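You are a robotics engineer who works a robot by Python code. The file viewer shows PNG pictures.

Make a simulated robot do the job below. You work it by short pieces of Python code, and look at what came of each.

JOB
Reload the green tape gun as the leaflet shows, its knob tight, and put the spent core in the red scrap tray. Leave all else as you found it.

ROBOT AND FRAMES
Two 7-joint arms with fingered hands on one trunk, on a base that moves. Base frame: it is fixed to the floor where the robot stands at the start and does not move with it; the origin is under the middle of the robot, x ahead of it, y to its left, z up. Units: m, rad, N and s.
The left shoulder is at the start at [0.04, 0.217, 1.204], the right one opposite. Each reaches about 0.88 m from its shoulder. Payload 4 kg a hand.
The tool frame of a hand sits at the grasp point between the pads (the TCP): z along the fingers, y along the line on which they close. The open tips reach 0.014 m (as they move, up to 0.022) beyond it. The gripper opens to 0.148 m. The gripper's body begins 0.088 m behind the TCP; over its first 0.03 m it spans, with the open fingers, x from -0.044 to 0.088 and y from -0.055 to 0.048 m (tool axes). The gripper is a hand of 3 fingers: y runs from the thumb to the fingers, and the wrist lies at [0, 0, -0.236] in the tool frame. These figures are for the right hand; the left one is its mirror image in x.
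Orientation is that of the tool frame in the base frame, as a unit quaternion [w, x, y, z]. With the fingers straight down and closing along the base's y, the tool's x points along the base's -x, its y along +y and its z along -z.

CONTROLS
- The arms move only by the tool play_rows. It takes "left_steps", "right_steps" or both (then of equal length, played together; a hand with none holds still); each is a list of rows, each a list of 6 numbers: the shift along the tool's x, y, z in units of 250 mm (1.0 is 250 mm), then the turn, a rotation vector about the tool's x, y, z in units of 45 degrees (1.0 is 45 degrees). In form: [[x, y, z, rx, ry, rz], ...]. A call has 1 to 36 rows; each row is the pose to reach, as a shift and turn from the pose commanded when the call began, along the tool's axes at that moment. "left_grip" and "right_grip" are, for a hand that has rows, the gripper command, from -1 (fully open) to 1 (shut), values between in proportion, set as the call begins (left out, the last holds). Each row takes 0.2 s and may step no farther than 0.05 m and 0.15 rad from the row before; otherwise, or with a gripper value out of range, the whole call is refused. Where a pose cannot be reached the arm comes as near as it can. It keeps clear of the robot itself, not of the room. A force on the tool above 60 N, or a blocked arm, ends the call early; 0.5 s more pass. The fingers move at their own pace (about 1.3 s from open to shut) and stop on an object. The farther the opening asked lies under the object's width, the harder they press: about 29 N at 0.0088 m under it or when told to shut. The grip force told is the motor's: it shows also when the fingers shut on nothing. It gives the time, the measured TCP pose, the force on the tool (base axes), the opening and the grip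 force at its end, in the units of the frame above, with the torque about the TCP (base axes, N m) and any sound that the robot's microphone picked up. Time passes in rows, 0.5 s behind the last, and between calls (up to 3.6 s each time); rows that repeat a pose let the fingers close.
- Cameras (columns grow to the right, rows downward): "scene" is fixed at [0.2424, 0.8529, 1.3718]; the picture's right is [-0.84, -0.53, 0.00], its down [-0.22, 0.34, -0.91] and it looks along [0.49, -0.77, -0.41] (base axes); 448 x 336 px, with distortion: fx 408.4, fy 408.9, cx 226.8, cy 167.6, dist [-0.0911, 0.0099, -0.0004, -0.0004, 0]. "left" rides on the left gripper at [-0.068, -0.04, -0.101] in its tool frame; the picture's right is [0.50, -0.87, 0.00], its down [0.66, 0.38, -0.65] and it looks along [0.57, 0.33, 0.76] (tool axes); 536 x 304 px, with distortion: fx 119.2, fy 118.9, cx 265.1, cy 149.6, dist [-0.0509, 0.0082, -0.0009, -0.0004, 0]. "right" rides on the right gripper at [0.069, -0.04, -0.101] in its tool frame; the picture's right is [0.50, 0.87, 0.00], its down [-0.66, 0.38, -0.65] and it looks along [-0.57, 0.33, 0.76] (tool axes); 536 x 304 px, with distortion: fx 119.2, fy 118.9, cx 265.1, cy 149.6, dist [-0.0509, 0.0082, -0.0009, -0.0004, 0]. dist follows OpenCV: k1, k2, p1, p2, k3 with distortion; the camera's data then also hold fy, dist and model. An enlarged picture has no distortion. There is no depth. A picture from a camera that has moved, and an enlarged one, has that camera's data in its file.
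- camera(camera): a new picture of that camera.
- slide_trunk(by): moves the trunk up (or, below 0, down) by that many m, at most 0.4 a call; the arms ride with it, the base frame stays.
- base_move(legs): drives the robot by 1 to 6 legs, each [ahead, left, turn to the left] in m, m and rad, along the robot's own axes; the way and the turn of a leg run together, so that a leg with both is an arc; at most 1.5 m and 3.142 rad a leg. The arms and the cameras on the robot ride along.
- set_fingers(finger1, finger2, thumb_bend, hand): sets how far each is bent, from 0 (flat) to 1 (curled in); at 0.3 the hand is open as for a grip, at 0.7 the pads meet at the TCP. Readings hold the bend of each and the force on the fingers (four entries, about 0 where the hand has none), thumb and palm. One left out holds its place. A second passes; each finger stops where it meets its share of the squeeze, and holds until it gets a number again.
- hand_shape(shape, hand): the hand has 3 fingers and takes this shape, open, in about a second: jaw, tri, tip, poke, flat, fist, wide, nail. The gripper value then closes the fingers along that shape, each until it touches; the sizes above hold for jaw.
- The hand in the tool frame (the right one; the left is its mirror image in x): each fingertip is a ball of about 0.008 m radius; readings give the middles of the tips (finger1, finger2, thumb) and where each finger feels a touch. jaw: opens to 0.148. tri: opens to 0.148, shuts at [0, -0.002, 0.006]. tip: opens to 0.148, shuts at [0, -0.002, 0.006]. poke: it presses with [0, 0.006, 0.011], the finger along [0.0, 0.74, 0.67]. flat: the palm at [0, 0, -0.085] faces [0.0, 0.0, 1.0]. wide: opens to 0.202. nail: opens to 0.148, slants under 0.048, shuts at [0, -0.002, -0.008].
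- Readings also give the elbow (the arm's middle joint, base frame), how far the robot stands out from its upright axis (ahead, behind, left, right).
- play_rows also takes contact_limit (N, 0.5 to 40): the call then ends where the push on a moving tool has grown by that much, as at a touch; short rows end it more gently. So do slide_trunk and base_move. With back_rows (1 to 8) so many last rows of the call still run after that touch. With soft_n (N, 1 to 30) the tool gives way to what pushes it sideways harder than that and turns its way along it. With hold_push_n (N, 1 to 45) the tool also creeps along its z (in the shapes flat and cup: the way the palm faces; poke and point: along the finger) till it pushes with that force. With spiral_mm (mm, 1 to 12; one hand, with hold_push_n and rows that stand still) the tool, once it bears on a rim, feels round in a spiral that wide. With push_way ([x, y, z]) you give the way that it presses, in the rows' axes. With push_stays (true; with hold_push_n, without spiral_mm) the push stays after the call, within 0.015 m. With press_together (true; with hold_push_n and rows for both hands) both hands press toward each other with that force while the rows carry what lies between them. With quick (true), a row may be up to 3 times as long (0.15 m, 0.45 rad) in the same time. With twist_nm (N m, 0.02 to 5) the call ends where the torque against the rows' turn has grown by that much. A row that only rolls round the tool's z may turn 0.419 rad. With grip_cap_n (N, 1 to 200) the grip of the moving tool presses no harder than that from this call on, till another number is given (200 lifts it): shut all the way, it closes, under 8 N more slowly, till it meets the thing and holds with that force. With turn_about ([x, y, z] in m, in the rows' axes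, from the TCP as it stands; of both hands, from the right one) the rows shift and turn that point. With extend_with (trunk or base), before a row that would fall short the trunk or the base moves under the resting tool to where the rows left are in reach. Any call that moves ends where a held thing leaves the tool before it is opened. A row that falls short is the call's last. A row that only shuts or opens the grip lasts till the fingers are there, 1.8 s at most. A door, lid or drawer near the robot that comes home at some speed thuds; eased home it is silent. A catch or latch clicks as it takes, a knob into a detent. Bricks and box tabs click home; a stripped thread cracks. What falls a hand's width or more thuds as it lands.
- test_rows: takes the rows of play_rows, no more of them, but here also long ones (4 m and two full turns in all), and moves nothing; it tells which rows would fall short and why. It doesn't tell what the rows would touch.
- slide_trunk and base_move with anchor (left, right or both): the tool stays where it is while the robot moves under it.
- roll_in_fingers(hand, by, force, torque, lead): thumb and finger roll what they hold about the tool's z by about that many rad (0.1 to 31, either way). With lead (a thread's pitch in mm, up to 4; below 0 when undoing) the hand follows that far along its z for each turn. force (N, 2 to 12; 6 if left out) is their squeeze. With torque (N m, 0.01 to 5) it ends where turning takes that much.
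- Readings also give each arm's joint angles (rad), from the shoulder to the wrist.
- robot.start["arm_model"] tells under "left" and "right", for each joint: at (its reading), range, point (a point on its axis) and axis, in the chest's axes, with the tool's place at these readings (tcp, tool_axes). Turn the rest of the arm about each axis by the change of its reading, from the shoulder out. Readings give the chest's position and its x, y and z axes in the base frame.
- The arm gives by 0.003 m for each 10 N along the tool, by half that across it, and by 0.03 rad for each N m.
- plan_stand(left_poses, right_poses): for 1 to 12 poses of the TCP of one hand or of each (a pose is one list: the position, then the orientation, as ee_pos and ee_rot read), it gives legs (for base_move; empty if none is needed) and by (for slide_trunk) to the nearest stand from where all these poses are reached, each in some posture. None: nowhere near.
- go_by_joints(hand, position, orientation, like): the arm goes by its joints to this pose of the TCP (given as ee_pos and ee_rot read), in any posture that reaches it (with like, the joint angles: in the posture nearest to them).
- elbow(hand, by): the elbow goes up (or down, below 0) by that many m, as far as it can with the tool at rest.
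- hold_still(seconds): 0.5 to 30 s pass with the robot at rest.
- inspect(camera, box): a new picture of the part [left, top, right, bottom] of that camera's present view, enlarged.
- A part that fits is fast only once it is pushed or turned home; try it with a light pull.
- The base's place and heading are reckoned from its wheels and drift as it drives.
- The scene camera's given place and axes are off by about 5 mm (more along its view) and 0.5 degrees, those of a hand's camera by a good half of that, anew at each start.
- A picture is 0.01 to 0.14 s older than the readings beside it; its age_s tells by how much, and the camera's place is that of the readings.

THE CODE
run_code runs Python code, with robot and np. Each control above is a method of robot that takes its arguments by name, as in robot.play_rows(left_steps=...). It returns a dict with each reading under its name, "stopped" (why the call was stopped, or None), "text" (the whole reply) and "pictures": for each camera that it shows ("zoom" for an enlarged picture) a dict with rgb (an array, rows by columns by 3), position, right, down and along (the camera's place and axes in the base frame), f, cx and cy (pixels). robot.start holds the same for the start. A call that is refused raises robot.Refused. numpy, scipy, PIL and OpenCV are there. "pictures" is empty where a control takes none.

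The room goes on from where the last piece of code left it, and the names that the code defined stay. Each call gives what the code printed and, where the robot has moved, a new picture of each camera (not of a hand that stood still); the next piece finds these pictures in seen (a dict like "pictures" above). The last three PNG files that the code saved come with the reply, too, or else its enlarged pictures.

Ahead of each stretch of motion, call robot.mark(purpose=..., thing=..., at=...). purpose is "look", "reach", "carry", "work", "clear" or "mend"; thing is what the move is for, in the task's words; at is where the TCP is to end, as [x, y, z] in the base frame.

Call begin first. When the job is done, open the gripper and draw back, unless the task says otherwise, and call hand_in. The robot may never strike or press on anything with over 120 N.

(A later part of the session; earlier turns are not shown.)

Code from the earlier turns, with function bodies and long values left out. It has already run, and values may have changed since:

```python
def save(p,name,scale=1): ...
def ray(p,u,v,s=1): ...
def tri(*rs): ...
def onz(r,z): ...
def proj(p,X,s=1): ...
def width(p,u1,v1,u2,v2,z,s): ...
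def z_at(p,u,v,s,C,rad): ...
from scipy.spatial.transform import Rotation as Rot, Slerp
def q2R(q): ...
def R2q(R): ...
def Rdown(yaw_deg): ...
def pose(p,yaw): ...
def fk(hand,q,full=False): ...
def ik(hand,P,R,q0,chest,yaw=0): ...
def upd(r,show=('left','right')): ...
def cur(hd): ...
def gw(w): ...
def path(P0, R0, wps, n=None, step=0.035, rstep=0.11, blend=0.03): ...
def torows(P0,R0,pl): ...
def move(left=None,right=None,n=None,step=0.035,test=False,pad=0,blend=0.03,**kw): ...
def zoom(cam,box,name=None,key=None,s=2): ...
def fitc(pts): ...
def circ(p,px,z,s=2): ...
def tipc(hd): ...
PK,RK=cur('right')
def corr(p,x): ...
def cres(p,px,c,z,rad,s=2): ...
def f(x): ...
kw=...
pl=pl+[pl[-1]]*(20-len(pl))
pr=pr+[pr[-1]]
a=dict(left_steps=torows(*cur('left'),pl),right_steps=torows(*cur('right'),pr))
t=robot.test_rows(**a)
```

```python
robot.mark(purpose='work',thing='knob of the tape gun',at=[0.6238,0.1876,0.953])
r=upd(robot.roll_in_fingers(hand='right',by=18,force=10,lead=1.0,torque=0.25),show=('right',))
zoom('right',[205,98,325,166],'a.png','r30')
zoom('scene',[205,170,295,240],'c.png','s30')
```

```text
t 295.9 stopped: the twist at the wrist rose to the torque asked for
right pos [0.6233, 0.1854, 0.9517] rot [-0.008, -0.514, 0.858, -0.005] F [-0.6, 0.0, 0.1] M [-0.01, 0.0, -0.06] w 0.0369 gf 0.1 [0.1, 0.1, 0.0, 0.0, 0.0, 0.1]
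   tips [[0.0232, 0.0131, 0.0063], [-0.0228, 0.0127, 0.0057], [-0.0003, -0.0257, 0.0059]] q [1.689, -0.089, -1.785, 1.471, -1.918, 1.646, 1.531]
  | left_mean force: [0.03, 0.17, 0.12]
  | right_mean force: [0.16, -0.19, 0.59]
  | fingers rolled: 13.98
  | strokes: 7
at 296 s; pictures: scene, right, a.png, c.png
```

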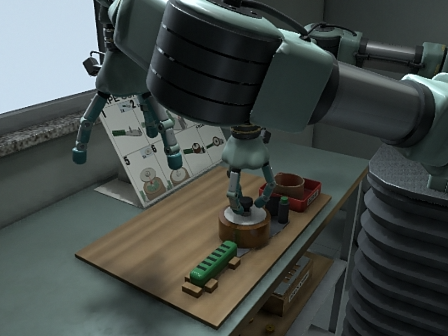

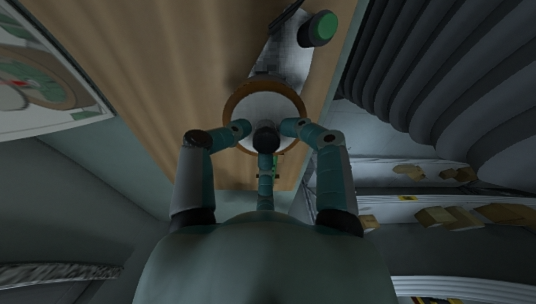

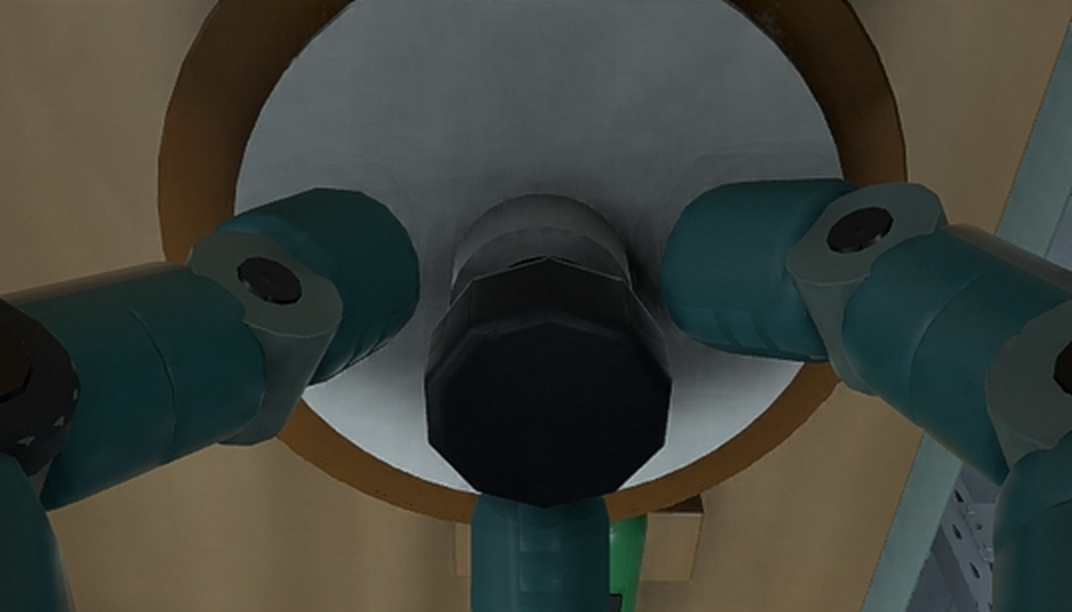

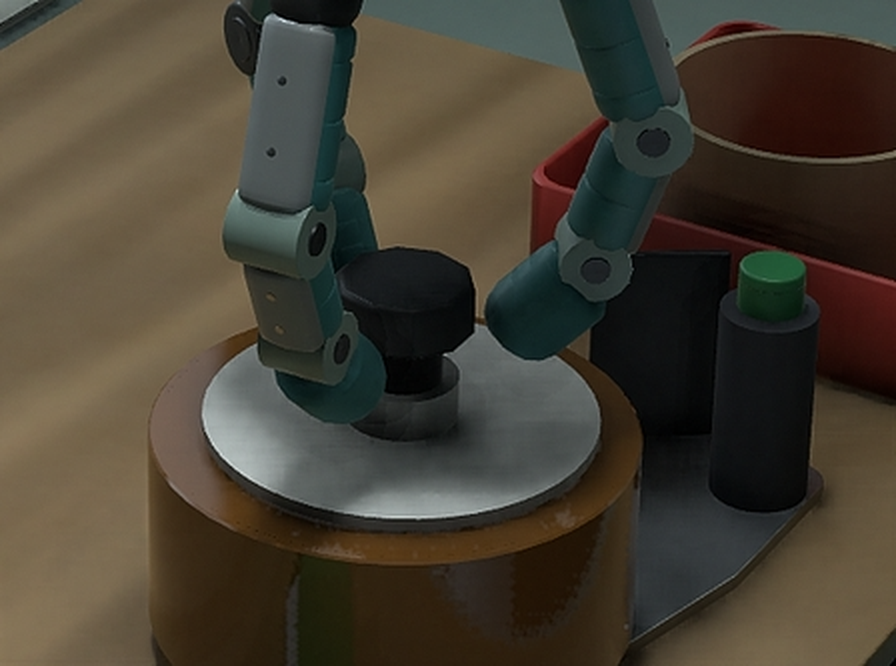

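```python
robot.mark(purpose='work',thing='knob of the tape gun',at=[0.6225,0.187,0.953])
r=move(right=[([0.6225,0.1868,0.9527],Rdown(61.8))],n=1,pad=3,right_grip=1,grip_cap_n=25)
zoom('right',[205,98,325,166],'b.png','r31'); zoom('scene',[205,170,295,240],None,'s31')
_,Ra=cur('right')
rows=[[0,0,0,0,0,0.025*(i+1)/(np.pi/4)] for i in range(20)]
r=upd(robot.play_rows(right_steps=rows,twist_nm=0.4),show=('right',))
print('turned',Rot.from_matrix(Ra.T@cur('right')[1]).as_rotvec())
zoom('right',[205,98,325,166],'a.png','r32')
zoom('scene',[205,170,295,240],'c.png','s32')
```

```text
t 297.1 stopped: None
right pos [0.6238, 0.1883, 0.9544] rot [0.0, -0.514, 0.858, -0.001] F [0.9, -0.4, 0.0] M [-0.01, 0.04, 0.01] w 0.0274 gf 17.5 [15.3, 14.3, 0.0, 0.0, 16.2, 0.0]
   tips [[0.0189, 0.0105, 0.0056], [-0.0172, 0.0105, 0.0047], [0.0, -0.0205, 0.0045]] q [1.689, -0.08, -1.777, 1.491, -1.927, 1.632, 1.55]
  | left_mean force: [0.16, -0.01, -0.15]
  | right_mean force: [1.04, -0.2, 0.15]
  | right_touch: [[0.014, 0.0078, 0.0056], [-0.0131, 0.0079, 0.0065], [0.0, -0.0146, 0.0056]]
  | right joints allow a turn about the tool's z of: [1.92, -4.538]
t 301.2 stopped: stopped in row 11 (right hand): the torque grew by the amount asked; the commanded pose is now the measured one
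right pos [0.6228, 0.1883, 0.953] rot [-0.004, -0.412, 0.911, -0.002] F [0.9, 1.2, -0.5] M [-0.05, -0.02, 0.36] w 0.0274 gf 24.9 [25.0, 21.0, 0.1, 0.0, 27.0, 0.0]
   tips [[0.0202, 0.0085, 0.0047], [-0.015, 0.0094, 0.0049], [0.0, -0.0205, 0.0045]] q [1.676, -0.082, -1.763, 1.484, -1.948, 1.658, 1.768]
  | right_touch: [[0.0158, 0.0073, 0.006], [-0.011, 0.0079, 0.0046], [0.0007, -0.0165, 0.0055]]
  | right joints allow a turn about the tool's z of: [1.745, -4.712]
  | stopped in row 11 (right hand): the torque grew by the amount asked; the commanded pose is now the measured one
turned [-0.0025  0.0081  0.23  ]
at 301 s; pictures: scene, right, b.png, a.png, c.png
```

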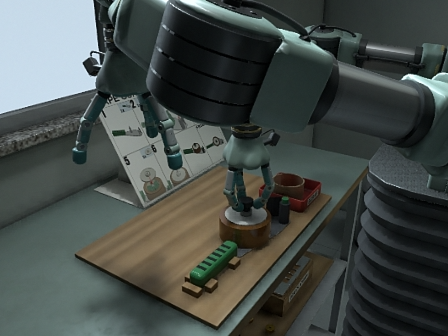

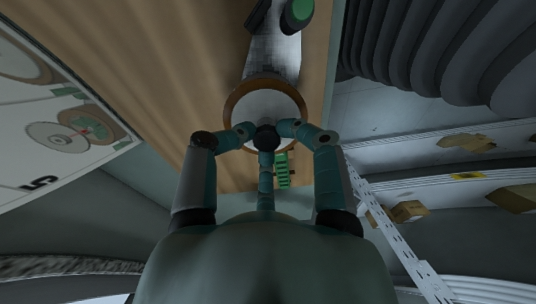

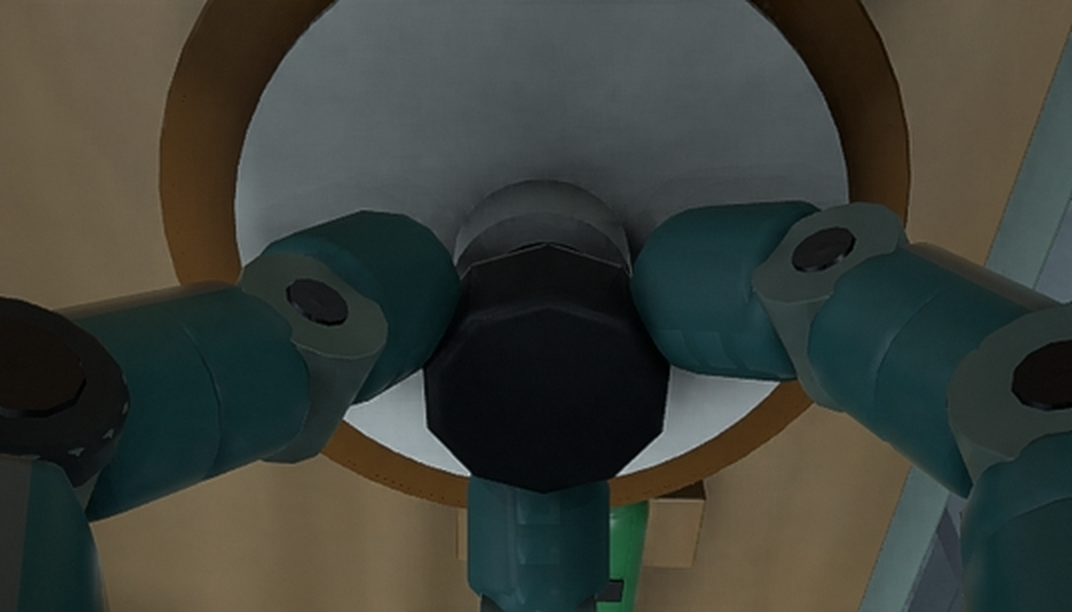

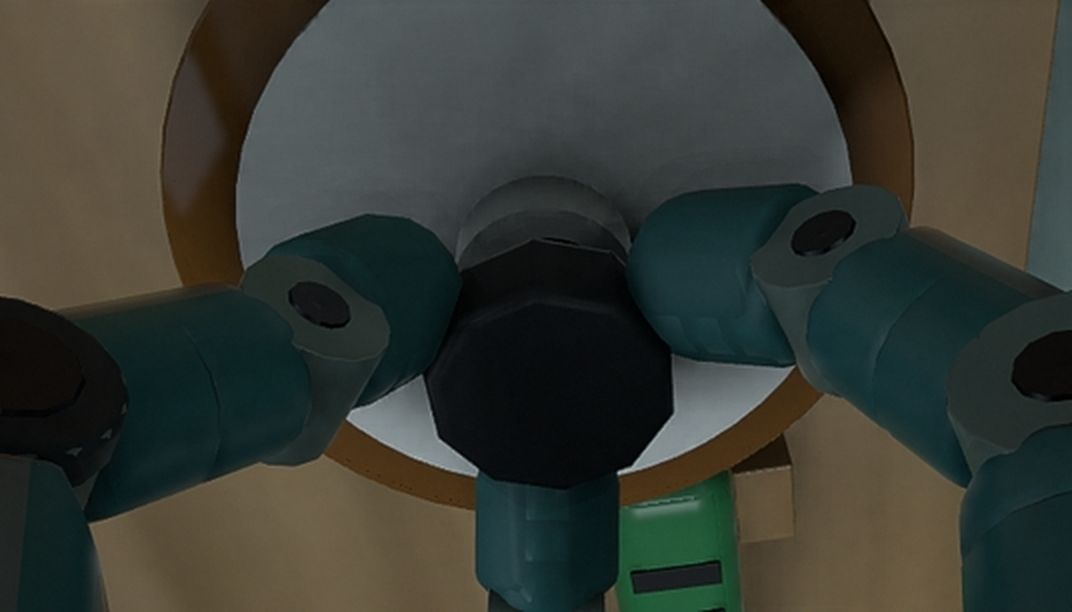

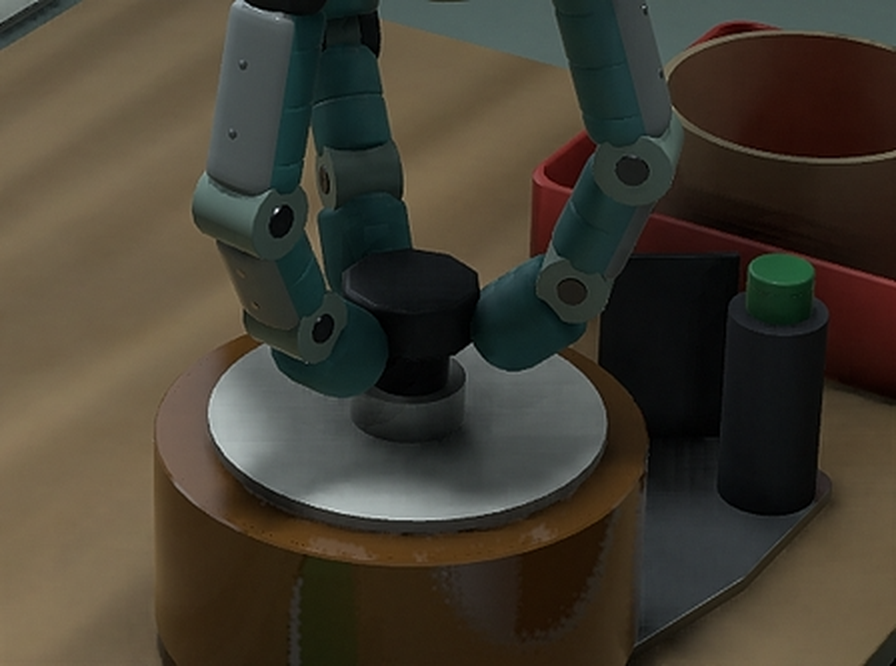

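```python
robot.mark(purpose='clear',thing='knob of the tape gun',at=[0.56,0.0,1.10])
r=upd(robot.play_rows(right_steps=[[0,0,-d/0.25,0,0,0] for d in (0,0.003,0.02)],right_grip=gw(0.06)),show=('right',))
P0,R0=cur('right')
r=move(right=[([P0[0],P0[1],1.04],R0),([0.55,-0.02,1.10],Rdown(25))],right_grip=-1,blend=0.04)
zoom('scene',[170,160,330,305],'a.png','f1')
zoom('scene',[205,170,295,250],'b.png','f2')
zoom('right',[190,60,350,200],'c.png','f3')
```

```text
t 303.4 stopped: None
right pos [0.6236, 0.1885, 0.9719] rot [-0.003, -0.407, 0.913, -0.002] F [-0.3, -0.2, -0.4] M [-0.02, 0.0, 0.0] w 0.0606 gf 0.0 [0.0, 0.0, 0.1, 0.0, 0.0, 0.0]
   tips [[0.0328, 0.0189, 0.0058], [-0.032, 0.0192, 0.0048], [0.0007, -0.0379, 0.0062]] q [1.71, -0.08, -1.744, 1.484, -1.925, 1.684, 1.761]
  | right joints allow a turn about the tool's z of: [1.745, -4.712]
t 306.1 stopped: None
right pos [0.5489, -0.0212, 1.1011] rot [0.005, -0.215, 0.977, 0.001] F [0.4, -0.6, 0.2] M [0.01, -0.02, 0.0] w 0.1475 gf 0.1 [0.0, 0.0, 0.1, 0.1, 0.1, 0.1]
   tips [[0.0711, 0.0406, 0.006], [-0.072, 0.0411, 0.006], [-0.0004, -0.0816, 0.0056]] q [1.953, 0.525, -1.566, 2.152, -1.799, 1.881, 2.161]
  | right joints allow a turn about the tool's z of: [0.873, -5.061]
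at 306 s; pictures: scene, right, a.png, b.png, c.png
```

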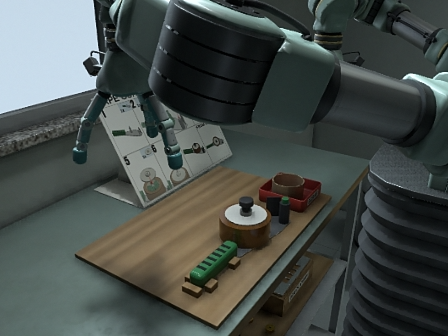

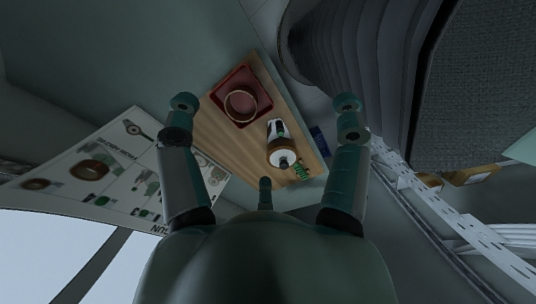

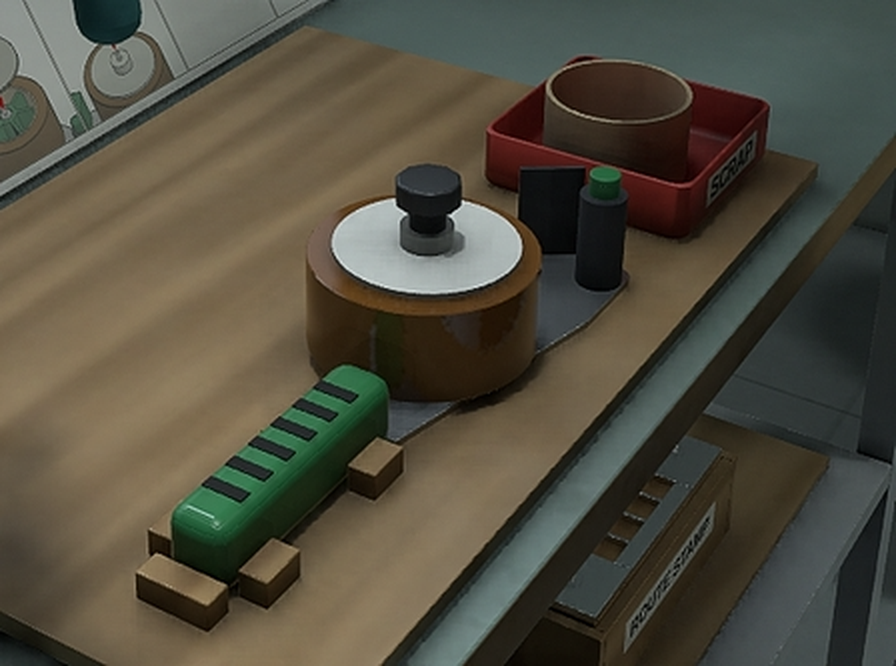

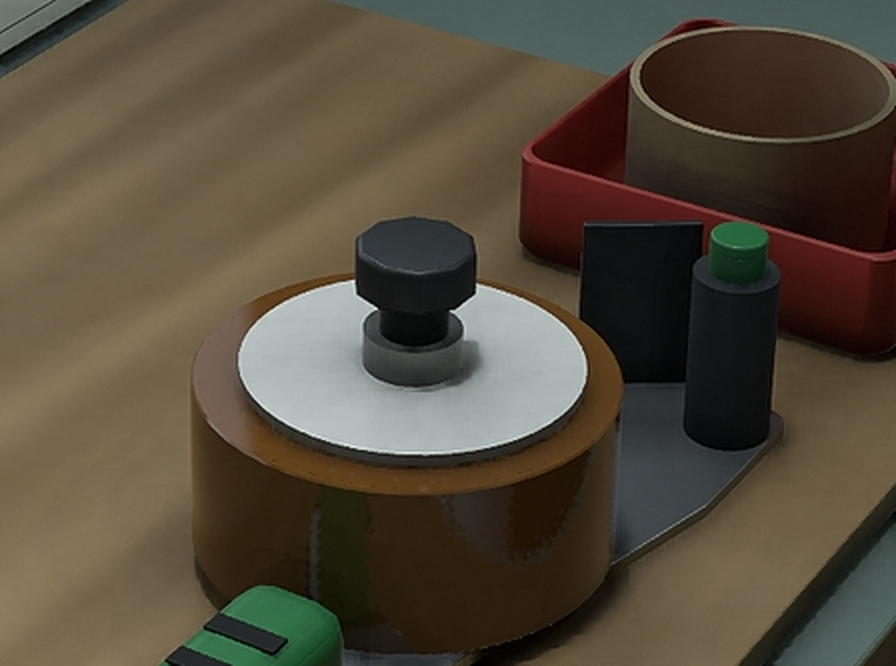

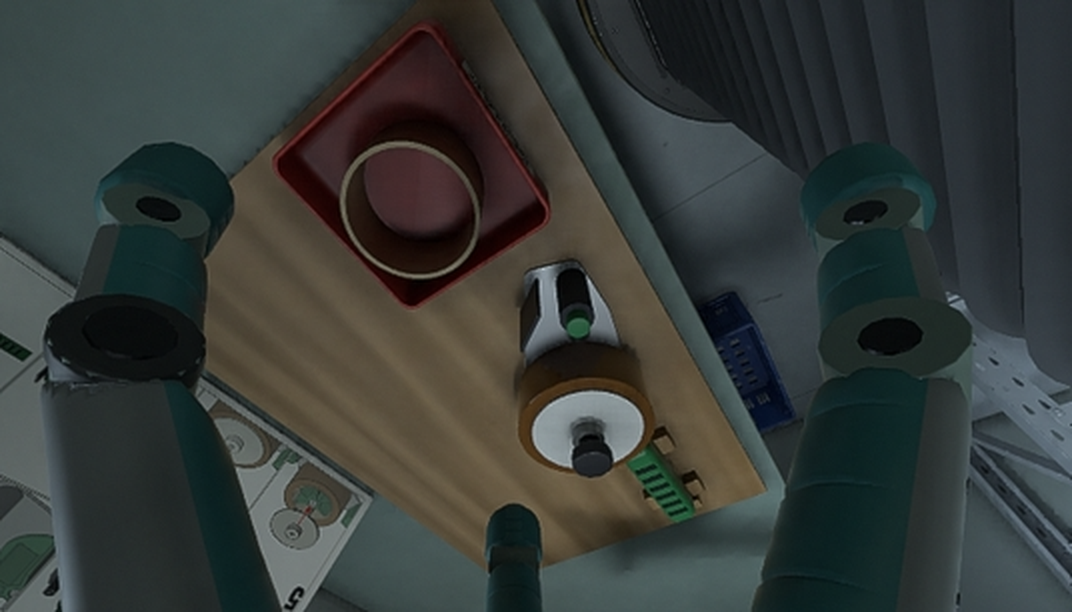

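Request:
hand_in()

```text
Handed in.
```

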